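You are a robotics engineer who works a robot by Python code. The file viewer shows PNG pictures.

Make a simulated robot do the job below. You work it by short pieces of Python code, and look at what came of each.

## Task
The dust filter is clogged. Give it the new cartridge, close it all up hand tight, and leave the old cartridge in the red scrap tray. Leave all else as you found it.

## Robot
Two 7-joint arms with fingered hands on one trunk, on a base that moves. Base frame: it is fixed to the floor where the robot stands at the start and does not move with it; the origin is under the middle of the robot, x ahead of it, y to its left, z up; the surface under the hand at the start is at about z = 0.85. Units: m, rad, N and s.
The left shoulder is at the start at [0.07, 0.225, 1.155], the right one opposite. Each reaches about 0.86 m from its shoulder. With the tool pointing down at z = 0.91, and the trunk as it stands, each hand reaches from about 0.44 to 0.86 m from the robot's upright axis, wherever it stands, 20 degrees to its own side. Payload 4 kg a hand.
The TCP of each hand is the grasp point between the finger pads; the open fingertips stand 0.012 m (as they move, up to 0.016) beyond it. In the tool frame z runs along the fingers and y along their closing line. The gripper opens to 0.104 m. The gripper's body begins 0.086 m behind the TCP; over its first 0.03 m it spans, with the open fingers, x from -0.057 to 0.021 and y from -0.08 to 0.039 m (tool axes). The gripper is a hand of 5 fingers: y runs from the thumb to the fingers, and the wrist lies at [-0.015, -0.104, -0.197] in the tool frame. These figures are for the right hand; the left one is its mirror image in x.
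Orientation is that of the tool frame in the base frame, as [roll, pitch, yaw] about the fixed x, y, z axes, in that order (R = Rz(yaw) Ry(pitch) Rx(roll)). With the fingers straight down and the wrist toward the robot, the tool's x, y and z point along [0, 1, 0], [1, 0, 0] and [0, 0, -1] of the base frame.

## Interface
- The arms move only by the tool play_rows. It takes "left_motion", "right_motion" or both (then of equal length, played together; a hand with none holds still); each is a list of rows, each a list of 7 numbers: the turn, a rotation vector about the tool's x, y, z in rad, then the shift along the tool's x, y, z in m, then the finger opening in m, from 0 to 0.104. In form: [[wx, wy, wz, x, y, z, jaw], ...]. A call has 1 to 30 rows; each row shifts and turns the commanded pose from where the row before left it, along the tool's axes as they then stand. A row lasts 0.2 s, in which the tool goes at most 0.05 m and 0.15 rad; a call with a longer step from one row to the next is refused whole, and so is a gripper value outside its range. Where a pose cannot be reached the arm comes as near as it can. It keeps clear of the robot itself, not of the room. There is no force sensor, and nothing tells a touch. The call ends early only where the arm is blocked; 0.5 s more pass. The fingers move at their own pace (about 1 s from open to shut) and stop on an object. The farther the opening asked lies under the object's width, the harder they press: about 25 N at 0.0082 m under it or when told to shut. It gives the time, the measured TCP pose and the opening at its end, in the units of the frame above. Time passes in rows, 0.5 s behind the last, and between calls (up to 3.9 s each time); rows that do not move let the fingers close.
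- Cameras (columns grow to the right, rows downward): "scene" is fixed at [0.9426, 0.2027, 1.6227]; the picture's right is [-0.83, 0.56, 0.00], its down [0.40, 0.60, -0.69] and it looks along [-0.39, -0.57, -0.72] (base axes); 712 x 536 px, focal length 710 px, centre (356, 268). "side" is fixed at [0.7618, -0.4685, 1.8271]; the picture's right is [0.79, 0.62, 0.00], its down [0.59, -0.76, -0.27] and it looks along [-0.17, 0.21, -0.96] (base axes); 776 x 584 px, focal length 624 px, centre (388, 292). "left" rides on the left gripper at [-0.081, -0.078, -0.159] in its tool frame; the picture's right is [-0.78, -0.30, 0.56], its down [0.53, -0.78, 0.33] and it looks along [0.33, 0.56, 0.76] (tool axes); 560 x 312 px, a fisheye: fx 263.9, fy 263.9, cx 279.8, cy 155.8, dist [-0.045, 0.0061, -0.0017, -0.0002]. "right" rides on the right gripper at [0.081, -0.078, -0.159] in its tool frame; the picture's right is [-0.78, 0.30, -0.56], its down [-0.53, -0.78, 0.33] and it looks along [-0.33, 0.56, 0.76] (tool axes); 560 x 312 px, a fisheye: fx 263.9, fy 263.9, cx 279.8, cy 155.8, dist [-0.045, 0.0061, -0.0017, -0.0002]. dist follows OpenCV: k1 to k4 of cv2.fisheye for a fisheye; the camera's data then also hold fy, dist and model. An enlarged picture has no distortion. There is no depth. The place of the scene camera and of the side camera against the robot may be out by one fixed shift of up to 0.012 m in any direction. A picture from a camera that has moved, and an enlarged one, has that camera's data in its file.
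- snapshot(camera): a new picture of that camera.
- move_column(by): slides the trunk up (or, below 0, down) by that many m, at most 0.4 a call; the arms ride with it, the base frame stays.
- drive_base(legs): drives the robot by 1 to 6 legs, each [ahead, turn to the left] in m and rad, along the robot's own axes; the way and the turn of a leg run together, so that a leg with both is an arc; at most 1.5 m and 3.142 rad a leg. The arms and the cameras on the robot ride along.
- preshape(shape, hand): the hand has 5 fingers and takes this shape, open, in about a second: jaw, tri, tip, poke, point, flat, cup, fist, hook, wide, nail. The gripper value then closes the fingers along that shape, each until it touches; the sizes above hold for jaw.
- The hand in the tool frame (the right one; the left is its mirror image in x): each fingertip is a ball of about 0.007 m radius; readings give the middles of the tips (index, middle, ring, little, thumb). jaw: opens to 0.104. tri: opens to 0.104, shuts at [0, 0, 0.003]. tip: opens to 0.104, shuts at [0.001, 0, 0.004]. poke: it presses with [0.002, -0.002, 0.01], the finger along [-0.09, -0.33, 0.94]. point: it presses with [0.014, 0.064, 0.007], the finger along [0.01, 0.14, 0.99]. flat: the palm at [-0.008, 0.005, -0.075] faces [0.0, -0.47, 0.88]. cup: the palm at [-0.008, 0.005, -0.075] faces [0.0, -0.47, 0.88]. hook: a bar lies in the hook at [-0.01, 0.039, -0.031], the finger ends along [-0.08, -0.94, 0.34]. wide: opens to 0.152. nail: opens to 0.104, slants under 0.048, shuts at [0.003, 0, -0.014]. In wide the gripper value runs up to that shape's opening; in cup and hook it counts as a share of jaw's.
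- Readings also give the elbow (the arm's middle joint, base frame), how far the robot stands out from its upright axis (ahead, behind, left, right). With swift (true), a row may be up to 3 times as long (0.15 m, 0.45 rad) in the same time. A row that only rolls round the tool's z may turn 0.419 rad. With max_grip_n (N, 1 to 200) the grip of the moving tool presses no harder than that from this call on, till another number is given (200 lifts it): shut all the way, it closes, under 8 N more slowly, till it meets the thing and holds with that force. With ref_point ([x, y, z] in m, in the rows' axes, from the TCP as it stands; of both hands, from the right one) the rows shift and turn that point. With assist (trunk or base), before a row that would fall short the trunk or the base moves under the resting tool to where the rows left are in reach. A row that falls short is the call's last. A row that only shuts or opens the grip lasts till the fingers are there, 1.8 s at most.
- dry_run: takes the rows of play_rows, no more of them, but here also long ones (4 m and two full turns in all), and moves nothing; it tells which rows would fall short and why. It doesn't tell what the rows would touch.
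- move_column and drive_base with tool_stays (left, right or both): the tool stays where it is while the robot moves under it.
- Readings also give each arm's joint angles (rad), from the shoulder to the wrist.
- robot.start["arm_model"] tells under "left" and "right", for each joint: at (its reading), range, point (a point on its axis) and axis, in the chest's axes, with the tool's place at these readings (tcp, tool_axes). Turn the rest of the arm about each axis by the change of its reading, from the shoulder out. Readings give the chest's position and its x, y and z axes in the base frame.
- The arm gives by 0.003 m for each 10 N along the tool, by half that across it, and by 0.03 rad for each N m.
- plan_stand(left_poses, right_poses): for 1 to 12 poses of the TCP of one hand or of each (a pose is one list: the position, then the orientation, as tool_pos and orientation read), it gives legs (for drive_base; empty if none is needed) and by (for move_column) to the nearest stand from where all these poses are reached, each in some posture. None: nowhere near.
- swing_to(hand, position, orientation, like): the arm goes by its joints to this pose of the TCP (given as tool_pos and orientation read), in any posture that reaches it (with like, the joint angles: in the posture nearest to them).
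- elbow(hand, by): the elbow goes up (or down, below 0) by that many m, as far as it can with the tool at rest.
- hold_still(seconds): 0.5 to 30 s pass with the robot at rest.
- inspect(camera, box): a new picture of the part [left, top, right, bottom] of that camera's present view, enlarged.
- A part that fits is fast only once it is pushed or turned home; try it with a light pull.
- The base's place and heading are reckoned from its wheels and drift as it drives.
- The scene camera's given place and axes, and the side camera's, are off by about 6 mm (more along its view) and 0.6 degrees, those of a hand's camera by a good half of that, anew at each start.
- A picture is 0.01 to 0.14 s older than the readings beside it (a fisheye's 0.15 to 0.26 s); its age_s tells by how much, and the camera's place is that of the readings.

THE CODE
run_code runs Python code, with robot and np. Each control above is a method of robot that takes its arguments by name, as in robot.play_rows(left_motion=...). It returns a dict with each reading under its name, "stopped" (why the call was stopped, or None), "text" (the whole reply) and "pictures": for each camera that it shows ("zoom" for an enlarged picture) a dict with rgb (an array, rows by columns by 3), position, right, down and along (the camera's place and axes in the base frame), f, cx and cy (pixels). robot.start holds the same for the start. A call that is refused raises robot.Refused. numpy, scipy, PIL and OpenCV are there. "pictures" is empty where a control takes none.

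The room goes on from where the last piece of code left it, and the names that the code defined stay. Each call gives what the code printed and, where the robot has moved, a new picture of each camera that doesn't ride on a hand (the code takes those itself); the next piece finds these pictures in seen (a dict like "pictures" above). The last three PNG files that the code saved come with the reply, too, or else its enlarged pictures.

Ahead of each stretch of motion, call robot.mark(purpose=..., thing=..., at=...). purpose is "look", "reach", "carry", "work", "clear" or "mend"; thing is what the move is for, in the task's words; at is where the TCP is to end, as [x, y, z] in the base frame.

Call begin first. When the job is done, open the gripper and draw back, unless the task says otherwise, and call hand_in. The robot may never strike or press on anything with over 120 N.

Request:
begin()

```text
The code runs in /workdir/runs/start0.
time: 0.0
left_tool_pos: [0.6105, -0.0119, 1.1631]
left_orientation: [-3.14, 0.0, 1.571]
left_gripper_width: 0.1038
left_shape: jaw
left_fingertips: [[-0.0053, 0.0574, 0.0029], [0.0106, 0.0593, 0.0043], [0.0285, 0.0602, 0.0002], [0.0432, 0.057, -0.0186], [0.0001, -0.0583, 0.0025]]
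left_joint angles: [1.515, -0.014, -0.756, 1.318, 0.595, -1.963, 0.808]
left_elbow: [0.4006, 0.2083, 1.1498]
right_tool_pos: [0.4131, -0.4603, 1.1327]
right_orientation: [3.14, 0.001, 1.57]
right_gripper_width: 0.1035
right_shape: jaw
right_fingertips: [[0.0058, 0.0568, 0.0035], [-0.0107, 0.0591, 0.0053], [-0.0289, 0.0594, -0.0001], [-0.0426, 0.0572, -0.019], [0.0, -0.0593, 0.0025]]
right_joint angles: [0.658, 1.977, -0.342, 1.976, 1.847, -1.129, 0.271]
right_elbow: [0.0081, -0.5318, 1.2643]
trunk travel left (down, up): [-0.65, 0.29]
robot x, y, heading: [-0.0015, -0.002, 0.003]
stands out: [0.687, 0.27, 0.308, 0.602]
chest position: [-0.0006, -0.0001, 1.1552]
chest axes: [[1.0, 0.0, -0.0002], [0.0, 1.0, 0.0002], [0.0002, -0.0002, 1.0]]
at 0 s; pictures: scene, side
```

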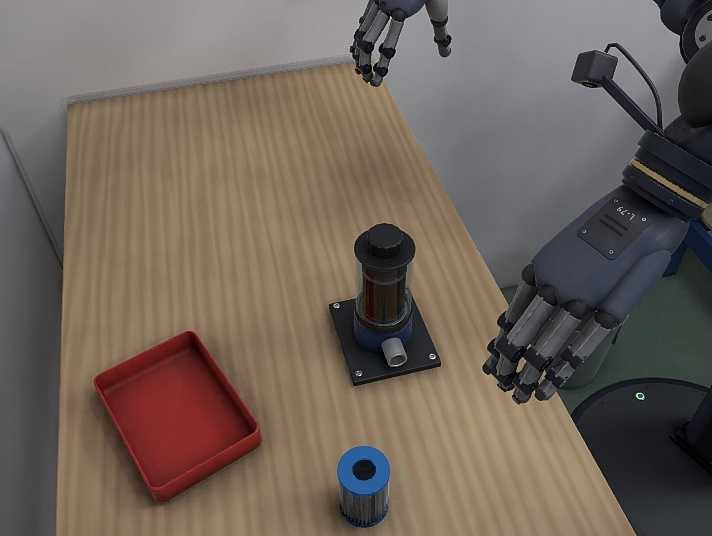

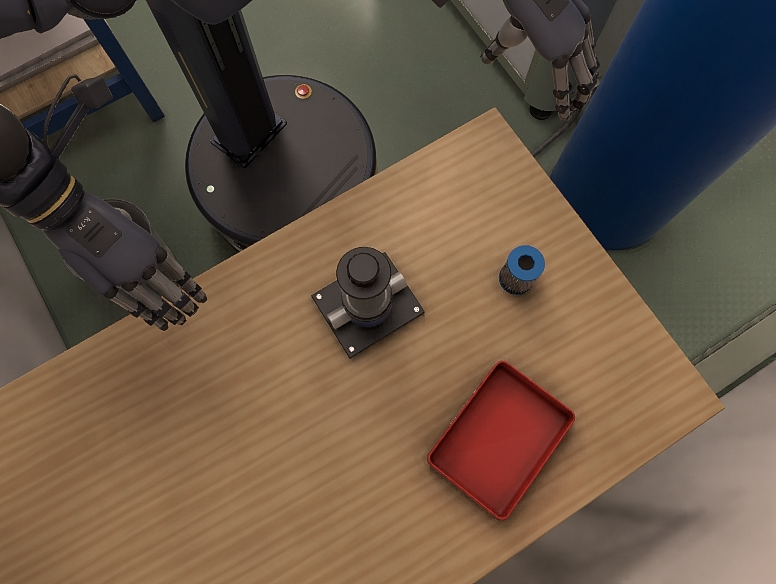

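```python
from PIL import Image
import json
print(robot.start.keys())
print(json.dumps(robot.start["arm_model"],indent=0)[:3000] if True else '')
for k,v in robot.start['pictures'].items(): print(k,{a:b for a,b in v.items() if a!='rgb'})
def save(p,name): Image.fromarray(np.asarray(p['rgb']).astype('uint8')).save(name)
z1=robot.inspect(camera='scene',box=[300,205,470,395])['pictures']['zoom'];save(z1,'z1.png')
z2=robot.inspect(camera='side',box=[300,235,435,365])['pictures']['zoom'];save(z2,'z2.png')
z3=robot.inspect(camera='scene',box=[310,435,420,535])['pictures']['zoom'];save(z3,'z3.png')
for z in (z1,z2,z3): print({a:b for a,b in z.items() if a!='rgb'}, z['rgb'].shape)
```

```text
dict_keys(['stopped', 'text', 'time', 'left_tool_pos', 'left_orientation', 'left_gripper_width', 'left_shape', 'left_fingertips', 'left_joint angles', 'left_elbow', 'right_tool_pos', 'right_orientation', 'right_gripper_width', 'right_shape', 'right_fingertips', 'right_joint angles', 'right_elbow', 'trunk travel left (down, up)', 'robot x, y, heading', 'stands out', 'chest position', 'chest axes', 'pictures', 'arm_model'])
{
"left": {
"at": [
1.51564,
-0.01361,
-0.75573,
1.31755,
0.59481,
-1.96402,
0.80756
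],
"range": [
[
-1.15192,
2.96706
],
[
-0.40143,
2.56563
],
[
-2.56563,
2.56563
],
[
0.03491,
2.51327
],
[
-2.86234,
2.86234
],
[
-2.00713,
2.00713
],
[
-3.00197,
3.00197
]
],
"point": [
[
0.0698,
0.1552,
0.0
],
[
0.0698,
0.2252,
0.0
],
[
0.1687,
0.2239,
-0.0054
],
[
0.3999,
0.207,
-0.0036
],
[
0.4468,
0.144,
0.0602
],
[
0.5059,
0.0034,
0.2057
],
[
0.5389,
0.0034,
0.1618
]
],
"axis": [
[
0.0,
-1.0,
0.0002
],
[
0.055,
0.0002,
0.9985
],
[
-0.9984,
0.0136,
0.055
],
[
-0.0476,
-0.7279,
-0.684
],
[
-0.28,
0.6671,
-0.6904
],
[
-0.5767,
-0.6918,
-0.4346
],
[
-0.6017,
-0.0002,
0.7987
]
],
"slides": [
false,
false,
false,
false,
false,
false,
false
],
"tcp": [
0.6103,
-0.0116,
0.0085
],
"tool_axes": [
[
-0.0007,
1.0,
-0.0002
],
[
1.0,
0.0007,
-0.0002
],
[
-0.0002,
-0.0002,
-1.0
]
]
},
"right": {
"at": [
0.65834,
1.97676,
-0.34156,
1.97659,
1.84656,
-1.1287,
0.26983
],
"range": [
[
-1.15192,
2.96706
],
[
-0.40143,
2.56563
],
[
-2.56563,
2.56563
],
[
0.03491,
2.51327
],
[
-2.86234,
2.86234
],
[
-2.00713,
2.00713
],
[
-3.00197,
3.00197
]
],
"point": [
[
0.0698,
-0.1548,
0.0001
],
[
0.0698,
-0.2248,
0.0001
],
[
0.0459,
-0.3157,
0.0311
],
[
0.0087,
-0.5306,
0.1099
],
[
0.1062,
-0.5246,
0.1364
],
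[
0.3071,
-0.4737,
0.1749
],
[
0.3403,
-0.4737,
0.131
]
],
"axis": [
[
0.0,
-1.0,
0.0002
],
[
-0.7909,
-0.0001,
-0.6119
],
[
-0.2416,
-0.9187,
0.3125
],
[
-0.2647,
0.3722,
0.8896
],
[
0.9531,
0.2412,
0.1827
],
[
0.2131,
-0.9638,
0.1605
],
[
0.6019,
0.0001,
-0.7985
]
],
"slides": [
false,
false,
false,
false,
false,
false,
false
],
"tcp": [
0.4116,
-0.4587,
-0.0223
],
"tool_axes": [
[
-0.0002,
1.0,
0.0
],
[
1.0,
0.0002,
0.0002
],
[
0.0002,
0.0,
-1.0
]
]
}
}
scene {'position': array([0.9426, 0.2027, 1.6227]), 'right': array([-0.8303,  0.5572,  0.    ]), 'down': array([ 0.4026,  0.5999, -0.6914]), 'along': array([-0.3853, -0.5741, -0.7224]), 'f': 710.1, 'cx': 356.0, 'cy': 268.0, 'age_s': 0.025}
right {'position': array([ 0.3324, -0.3779,  1.291 ]), 'right': array([ 0.2971, -0.776 ,  0.5564]), 'down': array([-0.7769, -0.5352, -0.3315]), 'along': array([ 0.5551, -0.3338, -0.7619]), 'f': 263.9, 'cx': 279.8, 'cy': 155.8, 'fy': 263.9, 'dist': array([-0.045 ,  0.0061, -0.0017, -0.0002]), 'model': 'fisheye', 'age_s': 0.174}
left {'position': array([ 0.5319, -0.0928,  1.3215]), 'right': array([-0.2958, -0.7763, -0.5567]), 'down': array([-0.7777,  0.5341, -0.3314]), 'along': array([ 0.5546,  0.3349, -0.7617]), 'f': 263.9, 'cx': 279.8, 'cy': 155.8, 'fy': 263.9, 'dist': array([-0.045 ,  0.0061, -0.0017, -0.0002]), 'model': 'fisheye', 'age_s': 0.202}
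side {'position': array([ 0.7618, -0.4685,  1.8271]), 'right': array([0.7863, 0.6178, 0.    ]), 'down': array([ 0.5943, -0.7565, -0.2729]), 'along': array([-0.1686,  0.2146, -0.962 ]), 'f': 624.0, 'cx': 388.0, 'cy': 292.0, 'age_s': 0.037}
{'position': array([0.9426, 0.2027, 1.6227]), 'right': array([-0.8303,  0.5572,  0.    ]), 'down': array([ 0.4026,  0.5999, -0.6914]), 'along': array([-0.3853, -0.5741, -0.7224]), 'f': 2003.2, 'cx': 274.2, 'cy': 177.7, 'age_s': 0.025} (536, 712, 3)
{'position': array([ 0.7618, -0.4685,  1.8271]), 'right': array([0.7863, 0.6178, 0.    ]), 'down': array([ 0.5943, -0.7565, -0.2729]), 'along': array([-0.1686,  0.2146, -0.962 ]), 'f': 2803.0, 'cx': 480.1, 'cy': 256.1, 'age_s': 0.037} (584, 776, 3)
{'position': array([0.9426, 0.2027, 1.6227]), 'right': array([-0.8303,  0.5572,  0.    ]), 'down': array([ 0.4026,  0.5999, -0.6914]), 'along': array([-0.3853, -0.5741, -0.7224]), 'f': 3806.0, 'cx': 307.8, 'cy': -895.1, 'age_s': 0.025} (536, 712, 3)
at 0 s; pictures: z1.png, z2.png, z3.png
```

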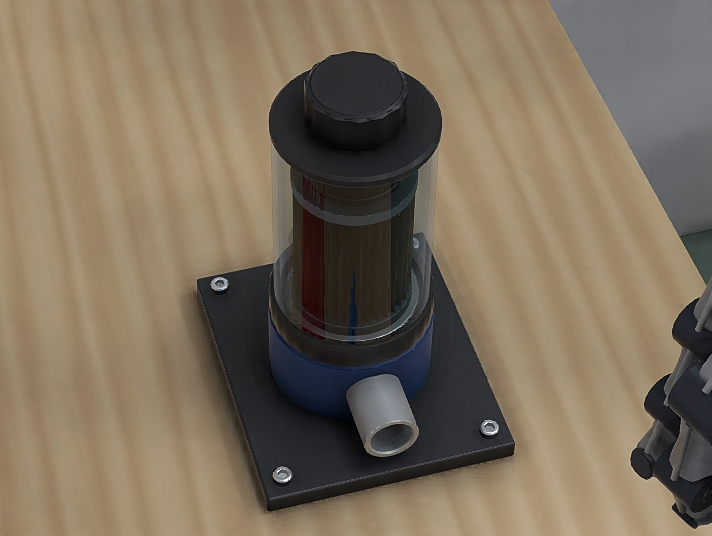

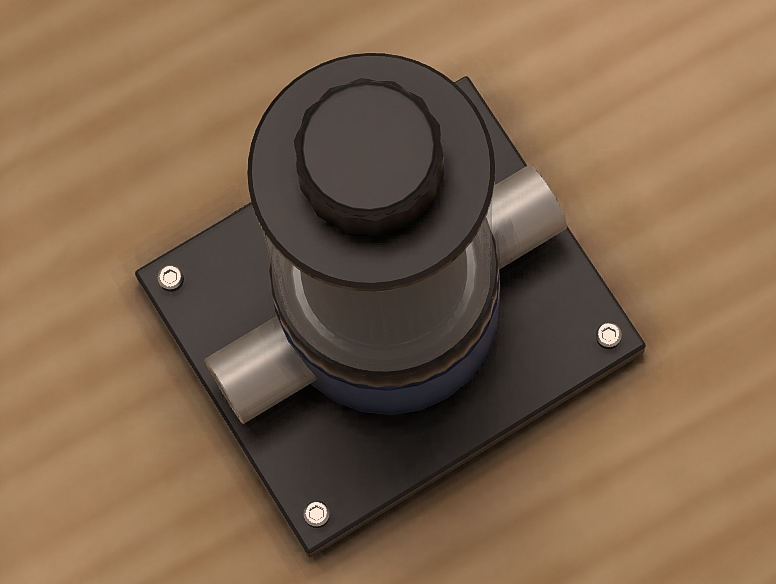

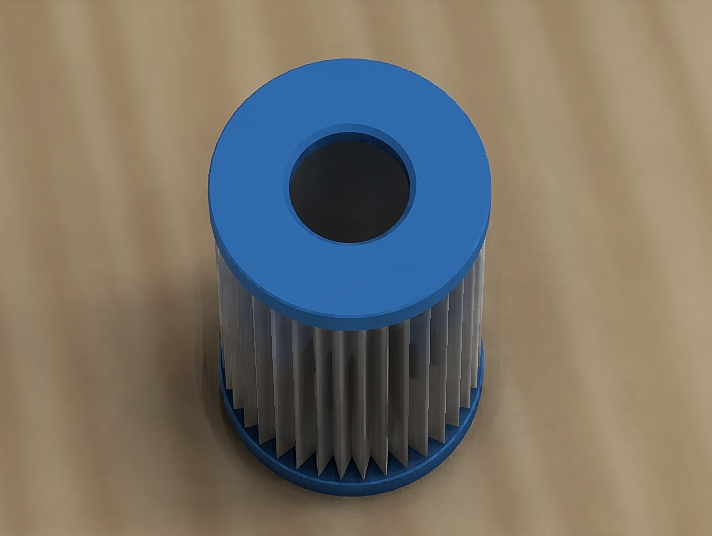

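```python
z4=robot.inspect(camera='scene',box=[340,215,430,295])['pictures']['zoom'];save(z4,'z1.png')
z5=robot.inspect(camera='scene',box=[335,285,440,370])['pictures']['zoom'];save(z5,'z2.png')
pl=robot.snapshot(camera='left')['pictures']['left']; pr=robot.snapshot(camera='right')['pictures']['right']
save({'rgb':np.vstack([pl['rgb'],pr['rgb']])},'z3.png')
for z in (z4,z5): print({a:b for a,b in z.items() if a!='rgb'}, z['rgb'].shape)
```

```text
{'position': array([0.9426, 0.2027, 1.6227]), 'right': array([-0.8303,  0.5572,  0.    ]), 'down': array([ 0.4026,  0.5999, -0.6914]), 'along': array([-0.3853, -0.5741, -0.7224]), 'f': 4757.5, 'cx': 161.7, 'cy': 355.1, 'age_s': 0.025} (536, 712, 3)
{'position': array([0.9426, 0.2027, 1.6227]), 'right': array([-0.8303,  0.5572,  0.    ]), 'down': array([ 0.4026,  0.5999, -0.6914]), 'along': array([-0.3853, -0.5741, -0.7224]), 'f': 4477.6, 'cx': 157.4, 'cy': -107.2, 'age_s': 0.025} (536, 712, 3)
at 0 s; pictures: z1.png, z2.png, z3.png
```

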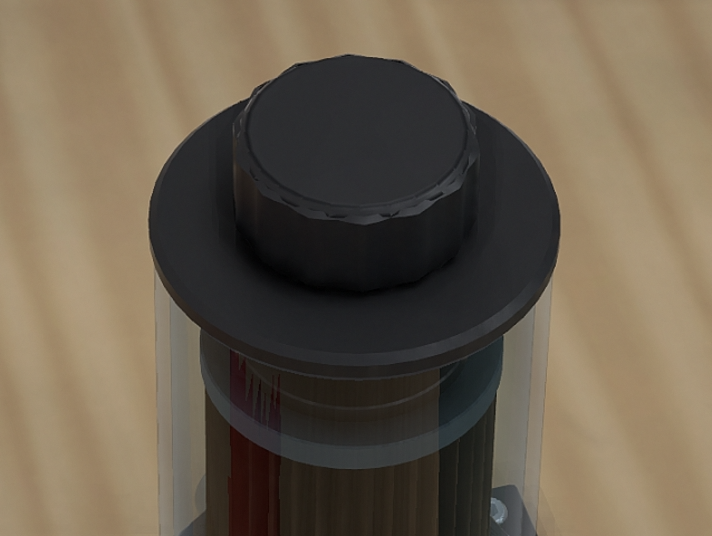

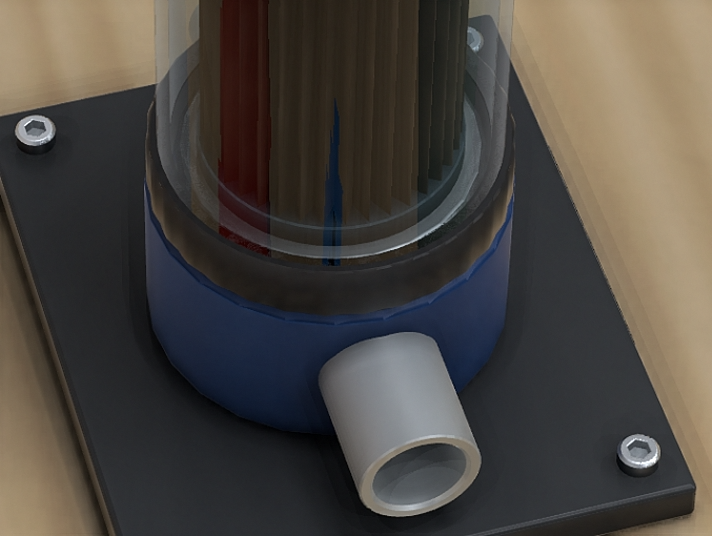

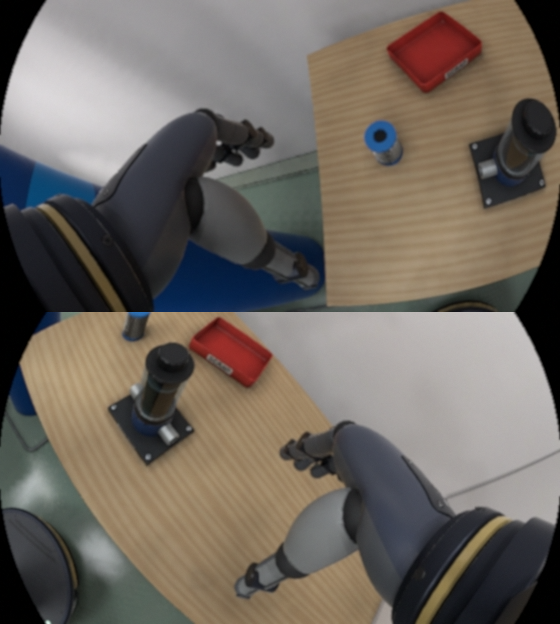

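```python
import cv2
from scipy.spatial.transform import Rotation as Rot
def ray(p,u,v):
    if p.get('model')=='fisheye':
        K=np.array([[p['f'],0,p['cx']],[0,p['fy'],p['cy']],[0,0,1]])
        x,y=cv2.fisheye.undistortPoints(np.array([[[u,v]]],float),K,np.array(p['dist'],float))[0,0]
    else: x,y=(u-p['cx'])/p['f'],(v-p['cy'])/p['f']
    d=np.array(p['along'])+x*np.array(p['right'])+y*np.array(p['down'])
    return np.array(p['position']),d/np.linalg.norm(d)
def tri(*rs):
    A=np.zeros((3,3));b=np.zeros(3)
    for o,d in rs:
        M=np.eye(3)-np.outer(d,d);A+=M;b+=M@o
    x=np.linalg.solve(A,b)
    return x.round(4),[round(float(np.linalg.norm(np.cross(x-o,d))),4) for o,d in rs]
def atz(r,z):
    o,d=r;return (o+d*(z-o[2])/d[2]).round(4)
def proj(p,X):
    X=np.atleast_2d(X)-np.array(p['position'])
    c=np.stack([X@np.array(p['right']),X@np.array(p['down']),X@np.array(p['along'])],1)
    if p.get('model')=='fisheye':
        r=np.hypot(c[:,0],c[:,1]);th=np.arctan2(r,c[:,2]);k=p['dist']
        td=th*(1+k[0]*th**2+k[1]*th**4+k[2]*th**6+k[3]*th**8)
        return np.stack([p['cx']+p['f']*td*c[:,0]/r,p['cy']+p['fy']*td*c[:,1]/r],1)
    return np.stack([p['cx']+p['f']*c[:,0]/c[:,2],p['cy']+p['f']*c[:,1]/c[:,2]],1)
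S=robot.start['pictures']['scene'];D=robot.start['pictures']['side']
print('knob',tri(ray(z1,356,85),ray(z2,368,145)))
print('s+x-y',tri(ray(z1,219,284),ray(z2,316,513)))
print('s+x+y',tri(ray(z1,282,474),ray(z2,609,333)))
print('s-x-y',tri(ray(z1,416,241),ray(z2,170,276)))
print('cart',tri(ray(z3,350,184),ray(D,526,262)))
for a,b in [((190,332),(503,519)),((95,380),(575,416)),]: print(tri(ray(S,*a),ray(D,*b)))
z6=robot.inspect(camera='side',box=[470,230,575,310])['pictures']['zoom'];save(z6,'z1.png')
z7=robot.inspect(camera='left',box=[460,85,560,215])['pictures']['zoom'];save(z7,'z2.png')
z8=robot.inspect(camera='right',box=[90,0,290,160])['pictures']['zoom'];save(z8,'z3.png')
for z in (z6,z7,z8): print({a:b for a,b in z.items() if a!='rgb'}, z['rgb'].shape)
```

```text
knob (array([ 0.5752, -0.2859,  1.0403]), [0.0017, 0.0017])
s+x-y (array([ 0.6016, -0.3603,  0.857 ]), [0.0029, 0.0029])
s+x+y (array([ 0.6421, -0.2453,  0.8596]), [0.004, 0.004])
s-x-y (array([ 0.5057, -0.3257,  0.8611]), [0.0043, 0.0043])
cart (array([ 0.7352, -0.0994,  0.928 ]), [0.0048, 0.0048])
(array([ 0.8635, -0.3991,  0.9361]), [0.0641, 0.0641])
(array([ 0.9186, -0.2763,  1.0362]), [0.0127, 0.0127])
{'position': array([ 0.7618, -0.4685,  1.8271]), 'right': array([0.7863, 0.6178, 0.    ]), 'down': array([ 0.5943, -0.7565, -0.2729]), 'along': array([-0.1686,  0.2146, -0.962 ]), 'f': 4554.9, 'cx': -593.9, 'cy': 452.6, 'age_s': 0.037} (584, 776, 3)
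{'position': array([ 0.5319, -0.0928,  1.3215]), 'right': array([-0.2958, -0.7763, -0.5567]), 'down': array([-0.7777,  0.5341, -0.3314]), 'along': array([ 0.5546,  0.3349, -0.7617]), 'f': 130.6, 'cx': 279.8, 'cy': 279.8, 'age_s': 0.202} (560, 560, 3)
{'position': array([ 0.3324, -0.3779,  1.291 ]), 'right': array([ 0.2971, -0.776 ,  0.5564]), 'down': array([-0.7769, -0.5352, -0.3315]), 'along': array([ 0.5551, -0.3338, -0.7619]), 'f': 480.1, 'cx': 538.4, 'cy': 496.0, 'age_s': 0.174} (560, 560, 3)
at 0 s; pictures: z1.png, z2.png, z3.png
```

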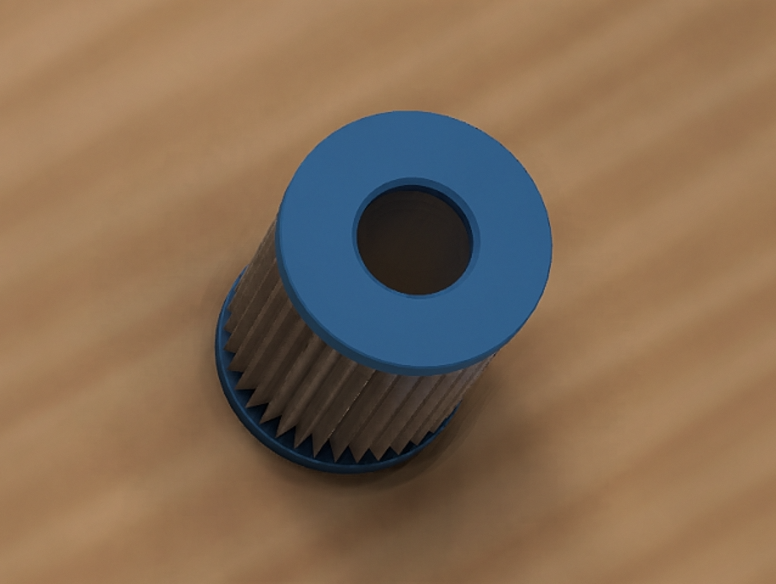

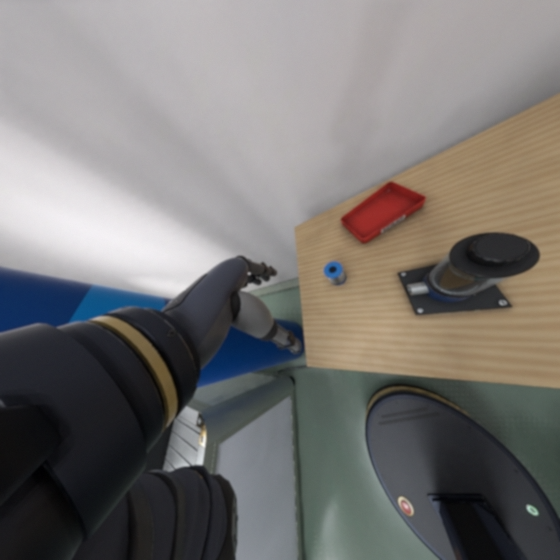

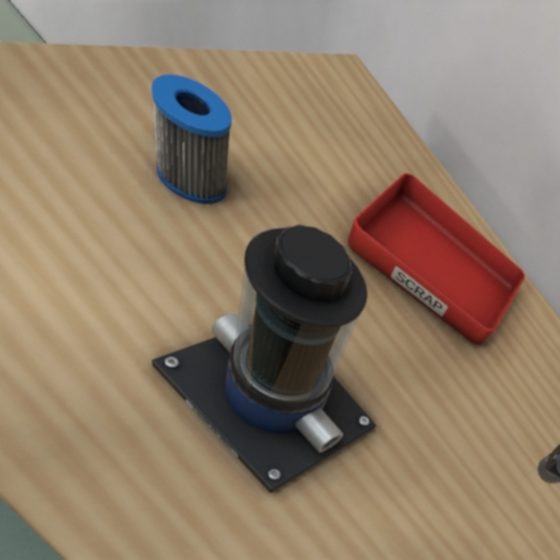

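```python
z9=robot.inspect(camera='right',box=[105,85,195,155])['pictures']['zoom'];save(z9,'z1.png')
z10=robot.inspect(camera='side',box=[305,240,395,310])['pictures']['zoom'];save(z10,'z2.png')
z11=robot.inspect(camera='left',box=[465,130,555,215])['pictures']['zoom'];save(z11,'z3.png')
for z in (z9,z10,z11): print({a:b for a,b in z.items() if a!='rgb'}, z['rgb'].shape)
```

```text
{'position': array([ 0.3324, -0.3779,  1.291 ]), 'right': array([ 0.2971, -0.776 ,  0.5564]), 'down': array([-0.7769, -0.5352, -0.3315]), 'along': array([ 0.5551, -0.3338, -0.7619]), 'f': 1127.7, 'cx': 937.3, 'cy': 471.5, 'age_s': 0.174} (560, 560, 3)
{'position': array([ 0.7618, -0.4685,  1.8271]), 'right': array([0.7863, 0.6178, 0.    ]), 'down': array([ 0.5943, -0.7565, -0.2729]), 'along': array([-0.1686,  0.2146, -0.962 ]), 'f': 5205.6, 'cx': 705.0, 'cy': 433.8, 'age_s': 0.037} (584, 776, 3)
{'position': array([ 0.5319, -0.0928,  1.3215]), 'right': array([-0.2958, -0.7763, -0.5567]), 'down': array([-0.7777,  0.5341, -0.3314]), 'along': array([ 0.5546,  0.3349, -0.7617]), 'f': 240.4, 'cx': 44.2, 'cy': 44.2, 'age_s': 0.202} (560, 560, 3)
at 0 s; pictures: z1.png, z2.png, z3.png
```

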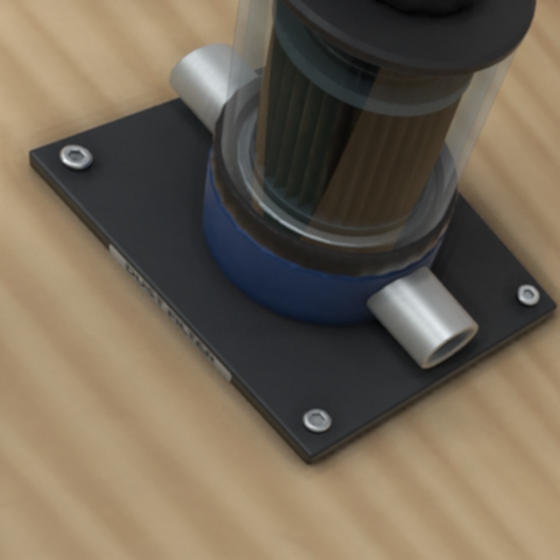

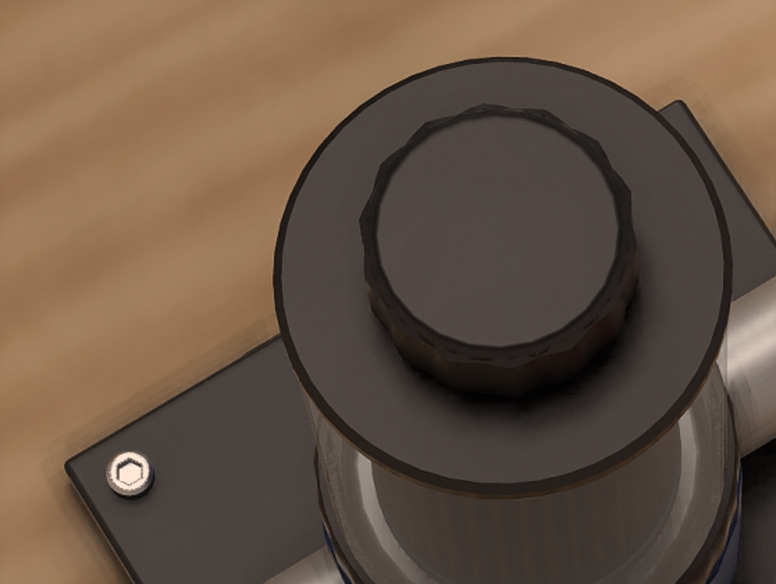

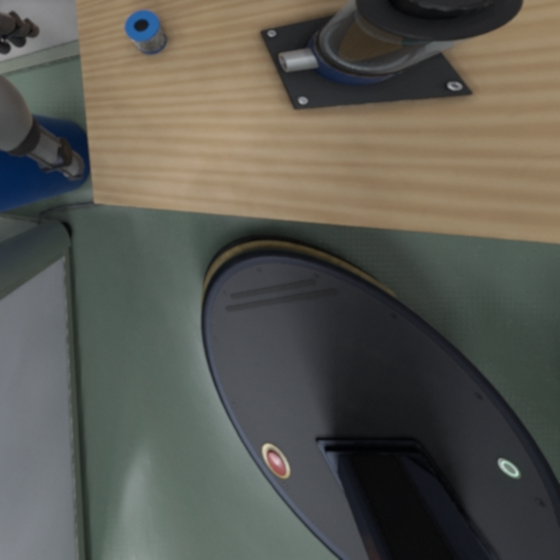

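```python
from PIL import ImageDraw
def Rof(o): return Rot.from_euler('xyz',o).as_matrix()
def tips(r,h):
    return np.array(r[h+'_tool_pos'])+np.array(r[h+'_fingertips'])@Rof(r[h+'_orientation']).T
def overlay(p,pts,name=None,col='lime',rad=3,img=None):
    im=img or Image.fromarray(np.asarray(p['rgb']).astype('uint8'));d=ImageDraw.Draw(im)
    for u,v in proj(p,pts): d.ellipse([u-rad,v-rad,u+rad,v+rad],outline=col)
    if name: im.save(name)
    return im
st=robot.start
allt=np.vstack([tips(st,'left'),tips(st,'right')])
za=robot.inspect(camera='scene',box=[470,310,600,410])['pictures']['zoom']
zb=robot.inspect(camera='scene',box=[340,10,470,100])['pictures']['zoom']
zc=robot.inspect(camera='side',box=[110,255,230,345])['pictures']['zoom']
zd=robot.inspect(camera='side',box=[470,35,610,135])['pictures']['zoom']
def hcat(*ims):
    H=max(i.height for i in ims);W=sum(i.width for i in ims);o=Image.new('RGB',(W,H));x=0
    for i in ims:o.paste(i,(x,0));x+=i.width
    return o
hcat(overlay(za,allt),overlay(zb,allt)).save('z1.png')
hcat(overlay(zc,allt),overlay(zd,allt)).save('z2.png')
for z in (za,zb,zc,zd): print(proj(z,allt).round())
```

```text
[[  106.   295.]
 [  167.   380.]
 [  251.   453.]
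 [  364.   440.]
 [  679.   -15.]
 [ -494. -1237.]
 [ -541. -1258.]
 [ -584. -1310.]
 [ -607. -1407.]
 [ -131. -1387.]]
[[ 813. 1966.]
 [ 875. 2053.]
 [ 961. 2127.]
 [1076. 2114.]
 [1398. 1650.]
 [ 199.  401.]
 [ 151.  379.]
 [ 108.  326.]
 [  84.  227.]
 [ 570.  247.]]
[[ 2894.  -911.]
 [ 2948.  -960.]
 [ 3011. -1036.]
 [ 3070. -1159.]
 [ 2409. -1261.]
 [  566.   276.]
 [  515.   356.]
 [  436.   428.]
 [  336.   457.]
 [   79.   -78.]]
[[  485.   453.]
 [  531.   411.]
 [  585.   346.]
 [  636.   240.]
 [   69.   152.]
 [-1510.  1470.]
 [-1554.  1539.]
 [-1622.  1601.]
 [-1708.  1625.]
 [-1928.  1166.]]
at 0 s; pictures: z1.png, z2.png
```

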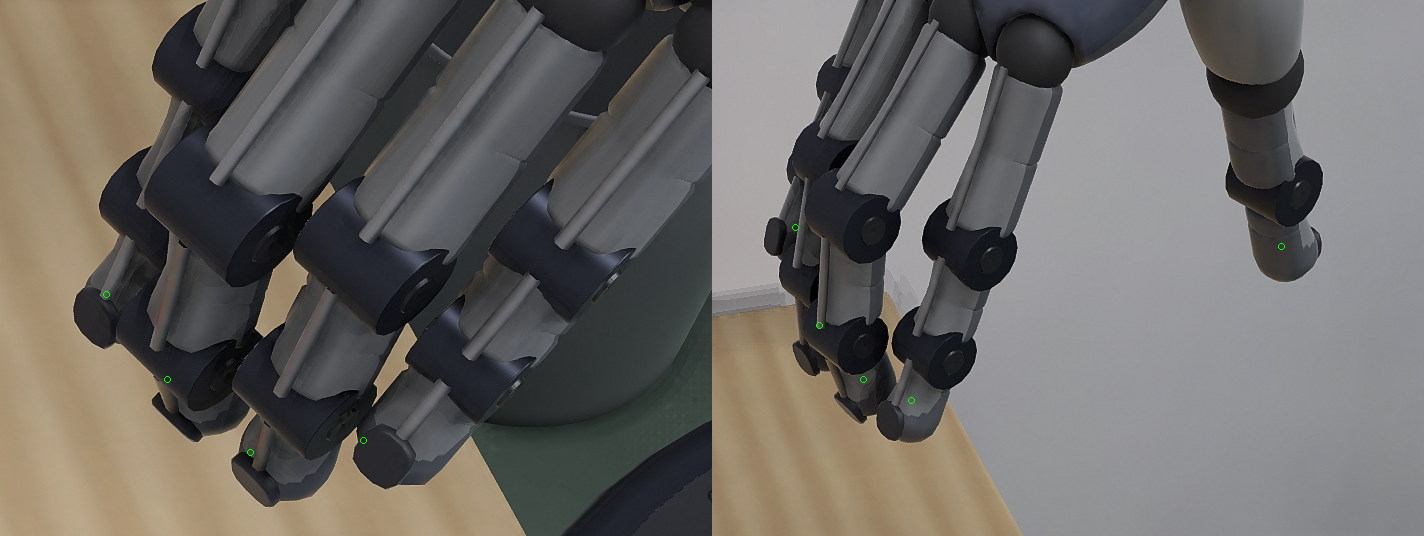

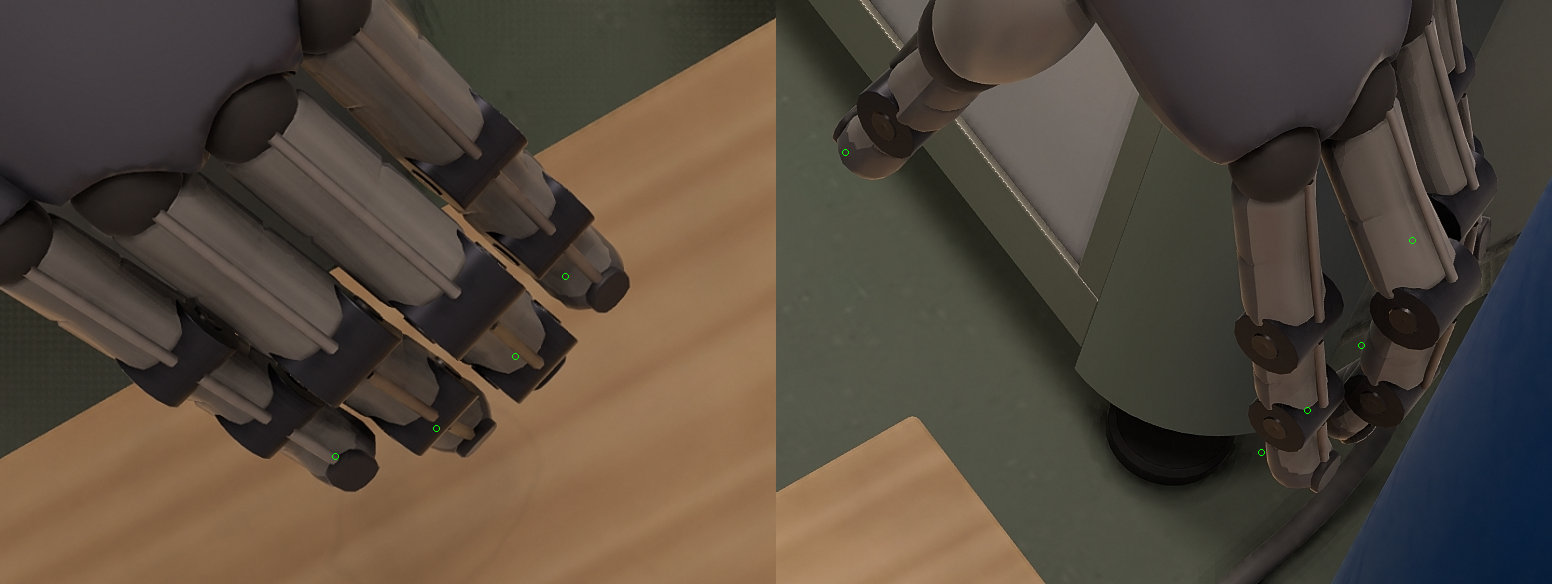

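```python
from scipy.optimize import least_squares
def adj(p,x):
    # x: rotvec in camera axes(3), shift in camera axes(3)
    M=np.stack([p['right'],p['down'],p['along']],1).astype(float)
    U,_,Vt=np.linalg.svd(M);M=U@Vt
    M2=M@Rot.from_rotvec(x[:3]).as_matrix()
    q=dict(p);q['position']=np.array(p['position'])+M@x[3:];q['right'],q['down'],q['along']=M2.T
    return q
tl,tr=tips(st,'left'),tips(st,'right')
obs=[('scene',z1,'K',356,85,2),('side',z2,'K',368,145,2),('side',z10,'K',497,229,3),('scene',z4,'K',357,130,3),('right',z8,'K',313,253,1.5),
('scene',z1,'A',219,284,1.5),('scene',z1,'B',282,474,1.5),('scene',z1,'E',490,427,1.5),('side',z2,'A',316,513,1.5),('side',z2,'B',609,333,1.5),('side',z2,'C',170,276,1.5),
('right',z9,'E',76,156,2),('right',z9,'C',316,419,2),('right',z9,'A',528,294,2),
('left',z11,'B',272,33,1),('left',z11,'E',303,100,1),('left',z11,'C',455,86,1.5),('left',z11,'N',142,25,1),('right',z8,'N',191,102,1.5),('scene',z3,'N',350,184,3),('side',z6,'N',416,237,3),
('scene',za,tl[2],290,460,12),('scene',za,tl[3],400,440,12),('scene',zb,tr[0],203,410,6),('scene',zb,tr[4],571,250,6),
('side',zc,tr[0],588,278,8),('side',zc,tr[3],343,452,8),('side',zd,tl[0],521,458,8),('side',zd,tl[4],94,147,8)]
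P0={'K':[.575,-.286,1.04],'A':[.6,-.36,.86],'B':[.64,-.245,.86],'C':[.505,-.325,.86],'E':[.545,-.21,.86],'N':[.735,-.1,.93]}
def BA(obs,P0,extra=None):
    cams=['scene','side','left','right'];names=list(P0)
    def un(x): return {c:x[6*i:6*i+6] for i,c in enumerate(cams)},{n:x[24+3*i:27+3*i] for i,n in enumerate(names)}
    def res(x):
        C,P=un(x);r=[]
        for c,p,n,u,v,s in obs:
            X=P[n] if isinstance(n,str) else n
            r+=list((proj(adj(p,C[c]),X)[0]-[u,v])/s)
        for c in cams:
            k=1 if c in('scene','side') else .55
            r+=list(C[c][:3]/(.007*k))+list(C[c][3:]/(.007 if k==1 else .0025))
        r+=[(P[a][2]-P['A'][2])/.0003 for a in 'BCE']
        r+=list((P['A']+P['E']-P['B']-P['C'])[:2]/.0003)
        r+=list(((P['A']+P['E']+P['B']+P['C'])/4-P['K'])[:2]/.0005)
        if extra: r+=extra(C,P)
        return np.array(r)
    s=least_squares(res,np.r_[np.zeros(24),np.concatenate([P0[n] for n in names])])
    C,P=un(s.x);sd=np.sqrt(np.diag(np.linalg.inv(s.jac.T@s.jac)))
    for i,n in enumerate(names): print(n,P[n].round(4),sd[24+3*i:27+3*i].round(4))
    for c in cams: print(c,C[c].round(4))
    print(s.fun[:2*len(obs)].round(1))
    return C,P
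CAL,P=BA(obs,P0)
def circ(c,r,z,n=48):
    a=np.linspace(0,2*np.pi,n,endpoint=False);return np.stack([c[0]+r*np.cos(a),c[1]+r*np.sin(a),np.full(n,z)],1)
def A_(p,c): return adj(p,CAL[c])
def zr(p,c,cen,u,v):
    # height and radius of a circle point on the near side (on the line from the axis to the camera)
    o,d=ray(A_(p,c),u,v);return o,d
K=P['K']
# radii from silhouettes: distance of the ray to the vertical axis
def rad(p,c,cen,u,v):
    o,d=ray(A_(p,c),u,v);dd=d[:2]/np.linalg.norm(d[:2]);w=cen[:2]-o[:2];t=w@dd
    return round(float(dd[0]*w[1]-dd[1]*w[0]),4),round(float(o[2]+d[2]*t/np.linalg.norm(d[:2])),4)
print('knob',rad(z4,'scene',K,233,135),rad(z4,'scene',K,481,135))
print('lid',rad(z4,'scene',K,149,215),rad(z4,'scene',K,561,210))
print('cap',rad(z4,'scene',K,200,350),rad(z4,'scene',K,503,350))
print('ring',rad(z5,'scene',K,147,135),rad(z5,'scene',K,515,135))
print('head',rad(z5,'scene',K,150,300),rad(z5,'scene',K,508,290))
N=P['N']
print('new',rad(z3,'scene',N,208,186),rad(z3,'scene',N,492,186),rad(z3,'scene',N,289,188),rad(z3,'scene',N,410,188),rad(z3,'scene',N,219,375),rad(z3,'scene',N,485,375))
```

```text
K [ 0.5738 -0.2894  1.0408] [0.0008 0.0007 0.0012]
A [ 0.6015 -0.3629  0.8618] [0.001 0.001 0.002]
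B [ 0.6415 -0.2492  0.8618] [0.001  0.0009 0.002 ]
C [ 0.5067 -0.3296  0.8618] [0.001  0.0009 0.002 ]
E [ 0.5467 -0.2159  0.8618] [0.001  0.0009 0.002 ]
N [ 0.7341 -0.1041  0.9282] [0.0011 0.001  0.002 ]
scene [ 0.0036 -0.0019  0.0131 -0.0018  0.0007  0.0027]
side [ 0.0016 -0.0024 -0.0057 -0.0024  0.0006  0.0064]
left [-0.0004  0.0027  0.      0.0005  0.0002 -0.0026]
right [-0.0008 -0.0027  0.0014  0.0032 -0.0002 -0.0033]
[ 0.6 -0.6  0.2  0.6  0.2  0.2  0.7  0.7  1.5 -0.8  0.2 -0.6 -0.   0.
 -0.9  0.2  0.4 -0.3 -0.2  0.2  0.1  0.  -1.   0.2  0.1  0.4 -0.1  0.1
  0.2  0.1  0.3  0.2  0.2 -0.1 -0.6 -0.3  0.3 -0.1 -0.3  0.3 -0.6 -0.3
 -0.4 -0.5 -0.1 -0.  -0.3 -0.2 -0.2 -0.1 -1.2 -0.7  0.3  0.1 -0.3 -0.7
  0.7  0.1]
knob (-0.0223, 1.0401) (0.0215, 1.0416)
lid (-0.0374, 1.0212) (0.0365, 1.025)
cap (-0.0284, 0.9856) (0.0277, 0.9876)
ring (-0.0385, 0.9121) (0.0382, 0.9154)
head (-0.0385, 0.8573) (0.0391, 0.8645)
new (-0.0279, 0.9319) (0.0282, 0.9316) (-0.012, 0.9277) (0.0121, 0.9276) (-0.028, 0.8497) (0.0287, 0.8496)
at 0 s; pictures: none, as the robot has not moved
```

```python
def zfront(p,c,cen,r,u,v):
    o,d=ray(A_(p,c),u,v);w=o[:2]-cen[:2];a=d[:2]@d[:2];b=2*w@d[:2];cc=w@w-r*r
    t=(-b-np.sqrt(max(b*b-4*a*cc,0)))/2/a;return round(float(o[2]+t*d[2]),4)
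print('knob top edge',zfront(z4,'scene',K,.022,357,224),'knob bottom',zfront(z4,'scene',K,.022,357,293))
print('lid top',zfront(z4,'scene',K,.037,357,360),'lid bottom',zfront(z4,'scene',K,.037,357,375))
print('cap top',zfront(z4,'scene',K,.028,352,446),'cap bottom',zfront(z4,'scene',K,.028,352,468))
for r in (.016,.018,.02,.022): print(r,'arcs',zfront(z4,'scene',K,r,352,407),zfront(z4,'scene',K,r,352,420))
print('ring top',zfront(z5,'scene',K,.0385,330,270),'ring bottom',zfront(z5,'scene',K,.0385,330,316),'head bottom',zfront(z5,'scene',K,.039,310,433))
print('bottom cap',zfront(z5,'scene',K,.028,320,226),zfront(z5,'scene',K,.028,320,244))
print('new top',zfront(z3,'scene',N,.028,350,317),zfront(z3,'scene',N,.028,350,331),'bottom',zfront(z3,'scene',N,.028,352,483),zfront(z3,'scene',N,.028,352,497))
z12=robot.inspect(camera='scene',box=[355,255,415,300])['pictures']['zoom']
im=np.asarray(z12['rgb']).astype(float);save({'rgb':np.clip((im-15)*3.0,0,255)},'z1.png')
z13=robot.inspect(camera='right',box=[140,35,200,90])['pictures']['zoom']
im=np.asarray(z13['rgb']).astype(float);save({'rgb':np.clip((im-10)*2.5,0,255)},'z2.png')
Sc,Dc=A_(S,'scene'),A_(D,'side')
for a,b in [((190,331),(428,459)),((94,381),(503,521)),((157,492),(576,416)),((261,427),(502,361))]: print(tri(ray(Sc,*a),ray(Dc,*b)))
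for uv in [(497,108),(724,408),(0,387),(472,584)]: print(atz(ray(Dc,*uv),.85))
```

```text
knob top edge 1.0396 knob bottom 1.0226
lid top 1.0211 lid bottom 1.0173
cap top 0.9893 cap bottom 0.9834
0.016 arcs 0.9869 0.9834
0.018 arcs 0.989 0.9855
0.02 arcs 0.9911 0.9876
0.022 arcs 0.9932 0.9898
ring top 0.9137 ring bottom 0.8989 head bottom 0.8597
bottom cap 0.9149 0.9091
new top 0.9285 0.9227 bottom 0.8545 0.8478
(array([ 0.7953, -0.4214,  0.8823]), [0.0008, 0.0008])
(array([ 0.9301, -0.422 ,  0.8762]), [0.0002, 0.0002])
(array([ 0.9267, -0.2348,  0.8794]), [0.0023, 0.0023])
(array([ 0.7924, -0.2376,  0.8858]), [0.0025, 0.0025])
[0.5264 0.1316 0.85  ]
[ 1.1054 -0.0765  0.85  ]
[ 0.2105 -0.7472  0.85  ]
[ 0.9498 -0.5172  0.85  ]
at 0 s; pictures: z1.png, z2.png
```

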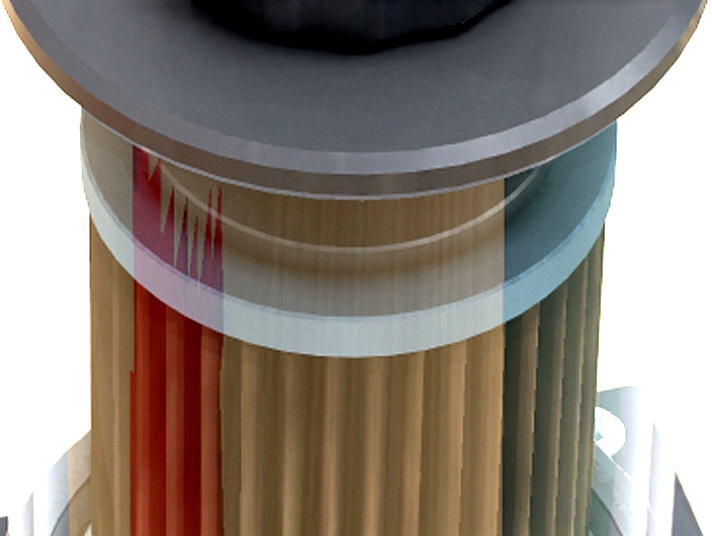

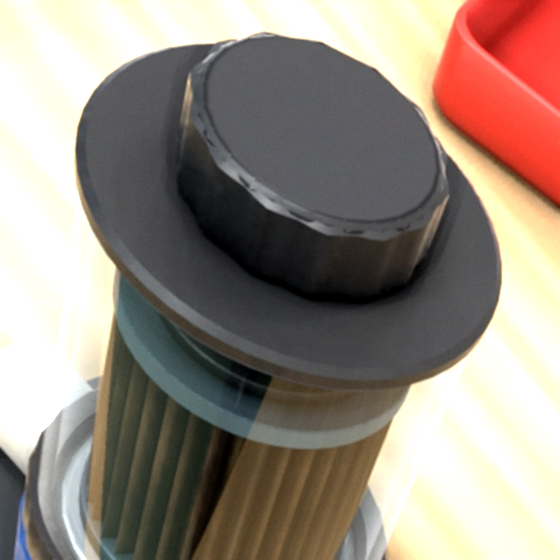

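```python
AM=st['arm_model']
def fk(h,q,chest=np.array([0,0,1.1552]),full=False):
    m=AM[h];R=np.eye(3);t=np.zeros(3);pts=[];axs=[]
    for i in range(7):
        p=np.array(m['point'][i]);a=np.array(m['axis'][i]);a=a/np.linalg.norm(a)
        pts.append(R@p+t+chest);axs.append(R@a)
        Ri=Rot.from_rotvec(a*(q[i]-m['at'][i])).as_matrix()
        t=t+R@(p-Ri@p);R=R@Ri
    X=R@np.array(m['tcp'])+t+chest;RR=R@np.array(m['tool_axes']).T
    return (X,RR,np.array(pts),np.array(axs)) if full else (X,RR)
def Rdown(psi): return Rof([np.pi,0,psi])
def ik(h,X,R,q0,chest=np.array([0,0,1.1552]),mar=.05,it=60):
    lo,hi=np.array(AM[h]['range']).T;q=np.array(q0,float)
    for k in range(it):
        x,r,pts,axs=fk(h,q,chest,True)
        e=np.r_[X-x,.3*Rot.from_matrix(R@r.T).as_rotvec()]
        if np.linalg.norm(e)<2e-4: return q,True
        J=np.vstack([np.cross(axs,x-pts).T,.3*axs.T]);free=np.ones(7)
        for _ in range(3):
            Jf=J*free;dq=Jf.T@np.linalg.solve(Jf@Jf.T+1e-4*np.eye(6),e)
            bad=((q<=lo+mar+1e-6)&(dq<0))|((q>=hi-mar-1e-6)&(dq>0))
            if not bad.any():break
            free[bad]=0
        dq*=min(1,.3/max(abs(dq).max(),1e-9));q=np.clip(q+dq,lo+mar,hi-mar)
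    return q,False
for h in ('right','left'):
  for z in (1.04,0.98,1.17):
    X=np.array([.574,-.289,z]);q0,ok=ik(h,X,Rdown(np.pi/2),st[h+'_joint angles'])
    out=[]
    for sg in (-1,1):
        q=q0;psi=90
        while abs(psi-90)<300:
            q2,o=ik(h,X,Rdown(np.radians(psi+5*sg)),q)
            if not o:break
            q=q2;psi+=5*sg
        out.append((psi,q.round(2),fk(h,q,full=True)[2][3].round(2)))
    print(h,z,ok,q0.round(2),*out,sep='\n   ')
cur=st
def row_to(R0,X0,R1,X1,jaw):
    return list(Rot.from_matrix(R0.T@R1).as_rotvec())+list(R0.T@(X1-X0))+[jaw]
r=robot.dry_run(right_motion=[row_to(Rof(st['right_orientation']),np.array(st['right_tool_pos']),Rdown(np.pi/2),np.array([.574,-.289,1.04]),.07)]+[[0,0,-.3,0,0,0,.07]]*12)
print(r['text'])
r=robot.dry_run(right_motion=[row_to(Rof(st['right_orientation']),np.array(st['right_tool_pos']),Rdown(np.pi/2),np.array([.574,-.289,1.04]),.07)]+[[0,0,.3,0,0,0,.07]]*12)
print(r['text']);print(r.keys())
```

```text
right
   1.04
   True
   [-0.58  2.37  0.47  1.86  1.61 -0.69  0.92]
   (10, array([-1.09,  2.52,  1.11,  1.58,  1.45, -1.82,  2.2 ]), array([ 0.32, -0.4 ,  1.28]))
   (200, array([-1.1 ,  2.48,  0.85,  1.  ,  2.74, -1.58, -1.79]), array([ 0.32, -0.42,  1.27]))
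right
   0.98
   True
   [-0.71  2.35  0.46  1.89  1.37 -0.61  1.11]
   (20, array([-1.07,  2.52,  0.92,  1.69,  1.4 , -1.57,  2.18]), array([ 0.32, -0.41,  1.28]))
   (185, array([-1.1 ,  2.4 ,  0.75,  1.18,  2.77, -1.27, -1.65]), array([ 0.3 , -0.44,  1.26]))
right
   1.17
   True
   [-0.41  2.42  0.55  1.67  1.97 -0.92  0.62]
   (20, array([-0.94,  2.52,  1.26,  1.47,  1.44, -1.95,  1.86]), array([ 0.3 , -0.4 ,  1.32]))
   (195, array([-1.06,  2.52,  1.2 ,  0.78,  2.57, -1.85, -1.53]), array([ 0.32, -0.4 ,  1.28]))
left
   1.04
   False
   [ 1.7  -0.35 -1.47  0.86  1.02 -1.5   1.43]
   (90, array([ 1.7 , -0.35, -1.47,  0.86,  1.02, -1.5 ,  1.43]), array([0.37, 0.09, 1.2 ]))
   (90, array([ 1.7 , -0.35, -1.47,  0.86,  1.02, -1.5 ,  1.43]), array([0.37, 0.09, 1.2 ]))
left
   0.98
   False
   [ 1.58 -0.35 -1.54  0.92  0.96 -1.44  1.44]
   (90, array([ 1.58, -0.35, -1.54,  0.92,  0.96, -1.44,  1.44]), array([0.37, 0.09, 1.16]))
   (90, array([ 1.58, -0.35, -1.54,  0.92,  0.96, -1.44,  1.44]), array([0.37, 0.09, 1.16]))
left
   1.17
   False
   [ 2.01 -0.35 -1.53  0.79  1.34 -1.47  1.32]
   (90, array([ 2.01, -0.35, -1.53,  0.79,  1.34, -1.47,  1.32]), array([0.34, 0.09, 1.28]))
   (90, array([ 2.01, -0.35, -1.53,  0.79,  1.34, -1.47,  1.32]), array([0.34, 0.09, 1.28]))
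right hand would fall short: row 11, 12, 13 (row 11: joint 3, 6 at its end (1 is at the shoulder); short by 0.002 m and 0.157 rad; another posture of the arm reaches the last pose; with assist the robot looks for a place from which the rows are in reach)
right fingertips at the last pose, as now bent (base frame): [[0.523, -0.319, 1.037], [0.515, -0.304, 1.036], [0.507, -0.289, 1.04], [0.502, -0.274, 1.059], [0.625, -0.261, 1.038]]
right hand would fall short: row 11, 12, 13 (row 11: joint 3, 6, 7 at its end (1 is at the shoulder); short by 0.002 m and 0.209 rad; another posture of the arm reaches the last pose; with assist the robot looks for a place from which the rows are in reach)
right fingertips at the last pose, as now bent (base frame): [[0.518, -0.267, 1.037], [0.524, -0.251, 1.036], [0.532, -0.236, 1.04], [0.54, -0.224, 1.059], [0.625, -0.313, 1.038]]
dict_keys(['stopped', 'text', 'right hand would fall short', 'right fingertips at the last pose, as now bent (base frame)', 'pictures'])
at 0 s; pictures: scene, side
```

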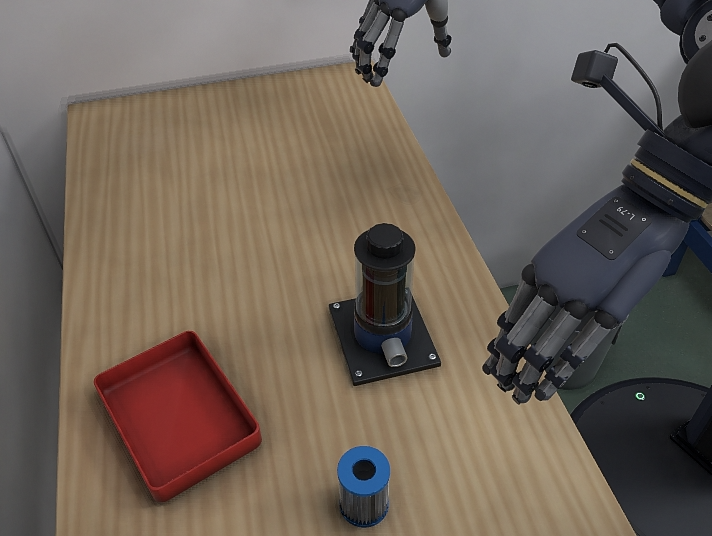

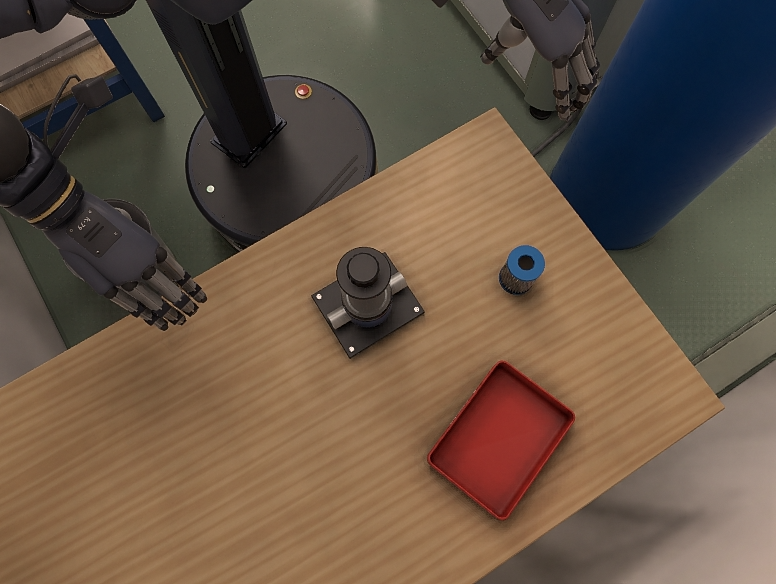

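```python
R0=Rof(st['right_orientation']);X0=np.array(st['right_tool_pos'])
r=robot.dry_run(right_motion=[[0,0,1.0,0.05,0,0,.1]])
tp=np.array(r['right fingertips at the last pose, as now bent (base frame)'])
R1=R0@Rot.from_rotvec([0,0,1.0]).as_matrix()
print(tp[4],'before:',X0+R0@[.05,0,0]+R1@st['right_fingertips'][4],'after:',X0+R1@[.05,0,0]+R1@st['right_fingertips'][4])
def dry(poses,R=R0,X=X0):
    rows=[]
    for Xn,Rn in poses:
        rows.append(row_to(R,X,Rn,np.array(Xn),.07));R,X=Rn,np.array(Xn)
    return robot.dry_run(right_motion=rows)['right hand would fall short']
d=np.radians
for psi in (60,90,120):
  for x in (.835,.86):
    print(psi,x,dry([([.574,-.289,1.1],Rdown(d(90))),([x,-.33,1.0],Rdown(d(psi))),([x,-.33,.92],Rdown(d(psi)))]))
for psi in (90,120,150):
    print(psi,dry([([.574,-.289,1.1],Rdown(d(90))),([.734,-.104,1.0],Rdown(d(psi))),([.734,-.104,.915],Rdown(d(psi))),([.734,-.104,1.1],Rdown(d(psi)))]))
for psi in (30,0,-20):
    print(psi,dry([([.574,-.289,1.09],Rdown(d(psi))),([.574,-.289,1.04],Rdown(d(psi)))]+[([.574,-.289,1.04],Rdown(d(a))) for a in range(psi+20,221,20)]+[([.574,-.289,1.19],Rdown(d(220)))]))
```

```text
[ 0.38  -0.359  1.13 ] before: [ 0.38114366 -0.36037789  1.13004908] after: [ 0.42319884 -0.3833962   1.13013907]
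60 0.835 row 2, 3 (row 2: the arm is stretched; short by 0.03 m and 0.052 rad; no clear posture reaches the last pose from here; it does with the base 0.1 m ahead and 0.0 to the left; with assist the robot looks for a place from which the rows are in reach)
60 0.86 row 2, 3 (row 2: the arm is stretched; short by 0.056 m and 0.087 rad; no clear posture reaches the last pose from here; it does with the base 0.1 m ahead and 0.0 to the left; with assist the robot looks for a place from which the rows are in reach)
90 0.835 row 2, 3 (row 2: the arm is stretched; short by 0.032 m and 0.0 rad; no clear posture reaches the last pose from here; it does with the base 0.1 m ahead and 0.0 to the left; with assist the robot looks for a place from which the rows are in reach)
90 0.86 row 2, 3 (row 2: the arm is stretched; short by 0.059 m and 0.0 rad; no clear posture reaches the last pose from here; it does with the base 0.2 m ahead and 0.0 to the left; with assist the robot looks for a place from which the rows are in reach)
120 0.835 row 2, 3 (row 2: the arm is stretched; short by 0.058 m and 0.105 rad; no clear posture reaches the last pose from here; it does with the base 0.2 m ahead and 0.0 to the left; with assist the robot looks for a place from which the rows are in reach)
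120 0.86 row 2, 3 (row 2: the arm is stretched; short by 0.081 m and 0.14 rad; no clear posture reaches the last pose from here; it does with the base 0.2 m ahead and 0.0 to the left; with assist the robot looks for a place from which the rows are in reach)
Traceback (most recent call last):
  File "code9", line 16, in <module>
    print(psi,dry([([.574,-.289,1.1],Rdown(d(90))),([.734,-.104,1.0],Rdown(d(psi))),([.734,-.104,.915],Rdown(d(psi))),([.734,-.104,1.1],Rdown(d(psi)))]))
              ~~~^^^^^^^^^^^^^^^^^^^^^^^^^^^^^^^^^^^^^^^^^^^^^^^^^^^^^^^^^^^^^^^^^^^^^^^^^^^^^^^^^^^^^^^^^^^^^^^^^^^^^^^^^^^^^^^^^^^^^^^^^^^^^^^^^^^^^^^
  File "code9", line 10, in dry
    return robot.dry_run(right_motion=rows)['right hand would fall short']
           ~~~~~~~~~~~~~~~~~~~~~~~~~~~~~~~~^^^^^^^^^^^^^^^^^^^^^^^^^^^^^^^
KeyError: 'right hand would fall short'
at 0 s; pictures: scene, side
```

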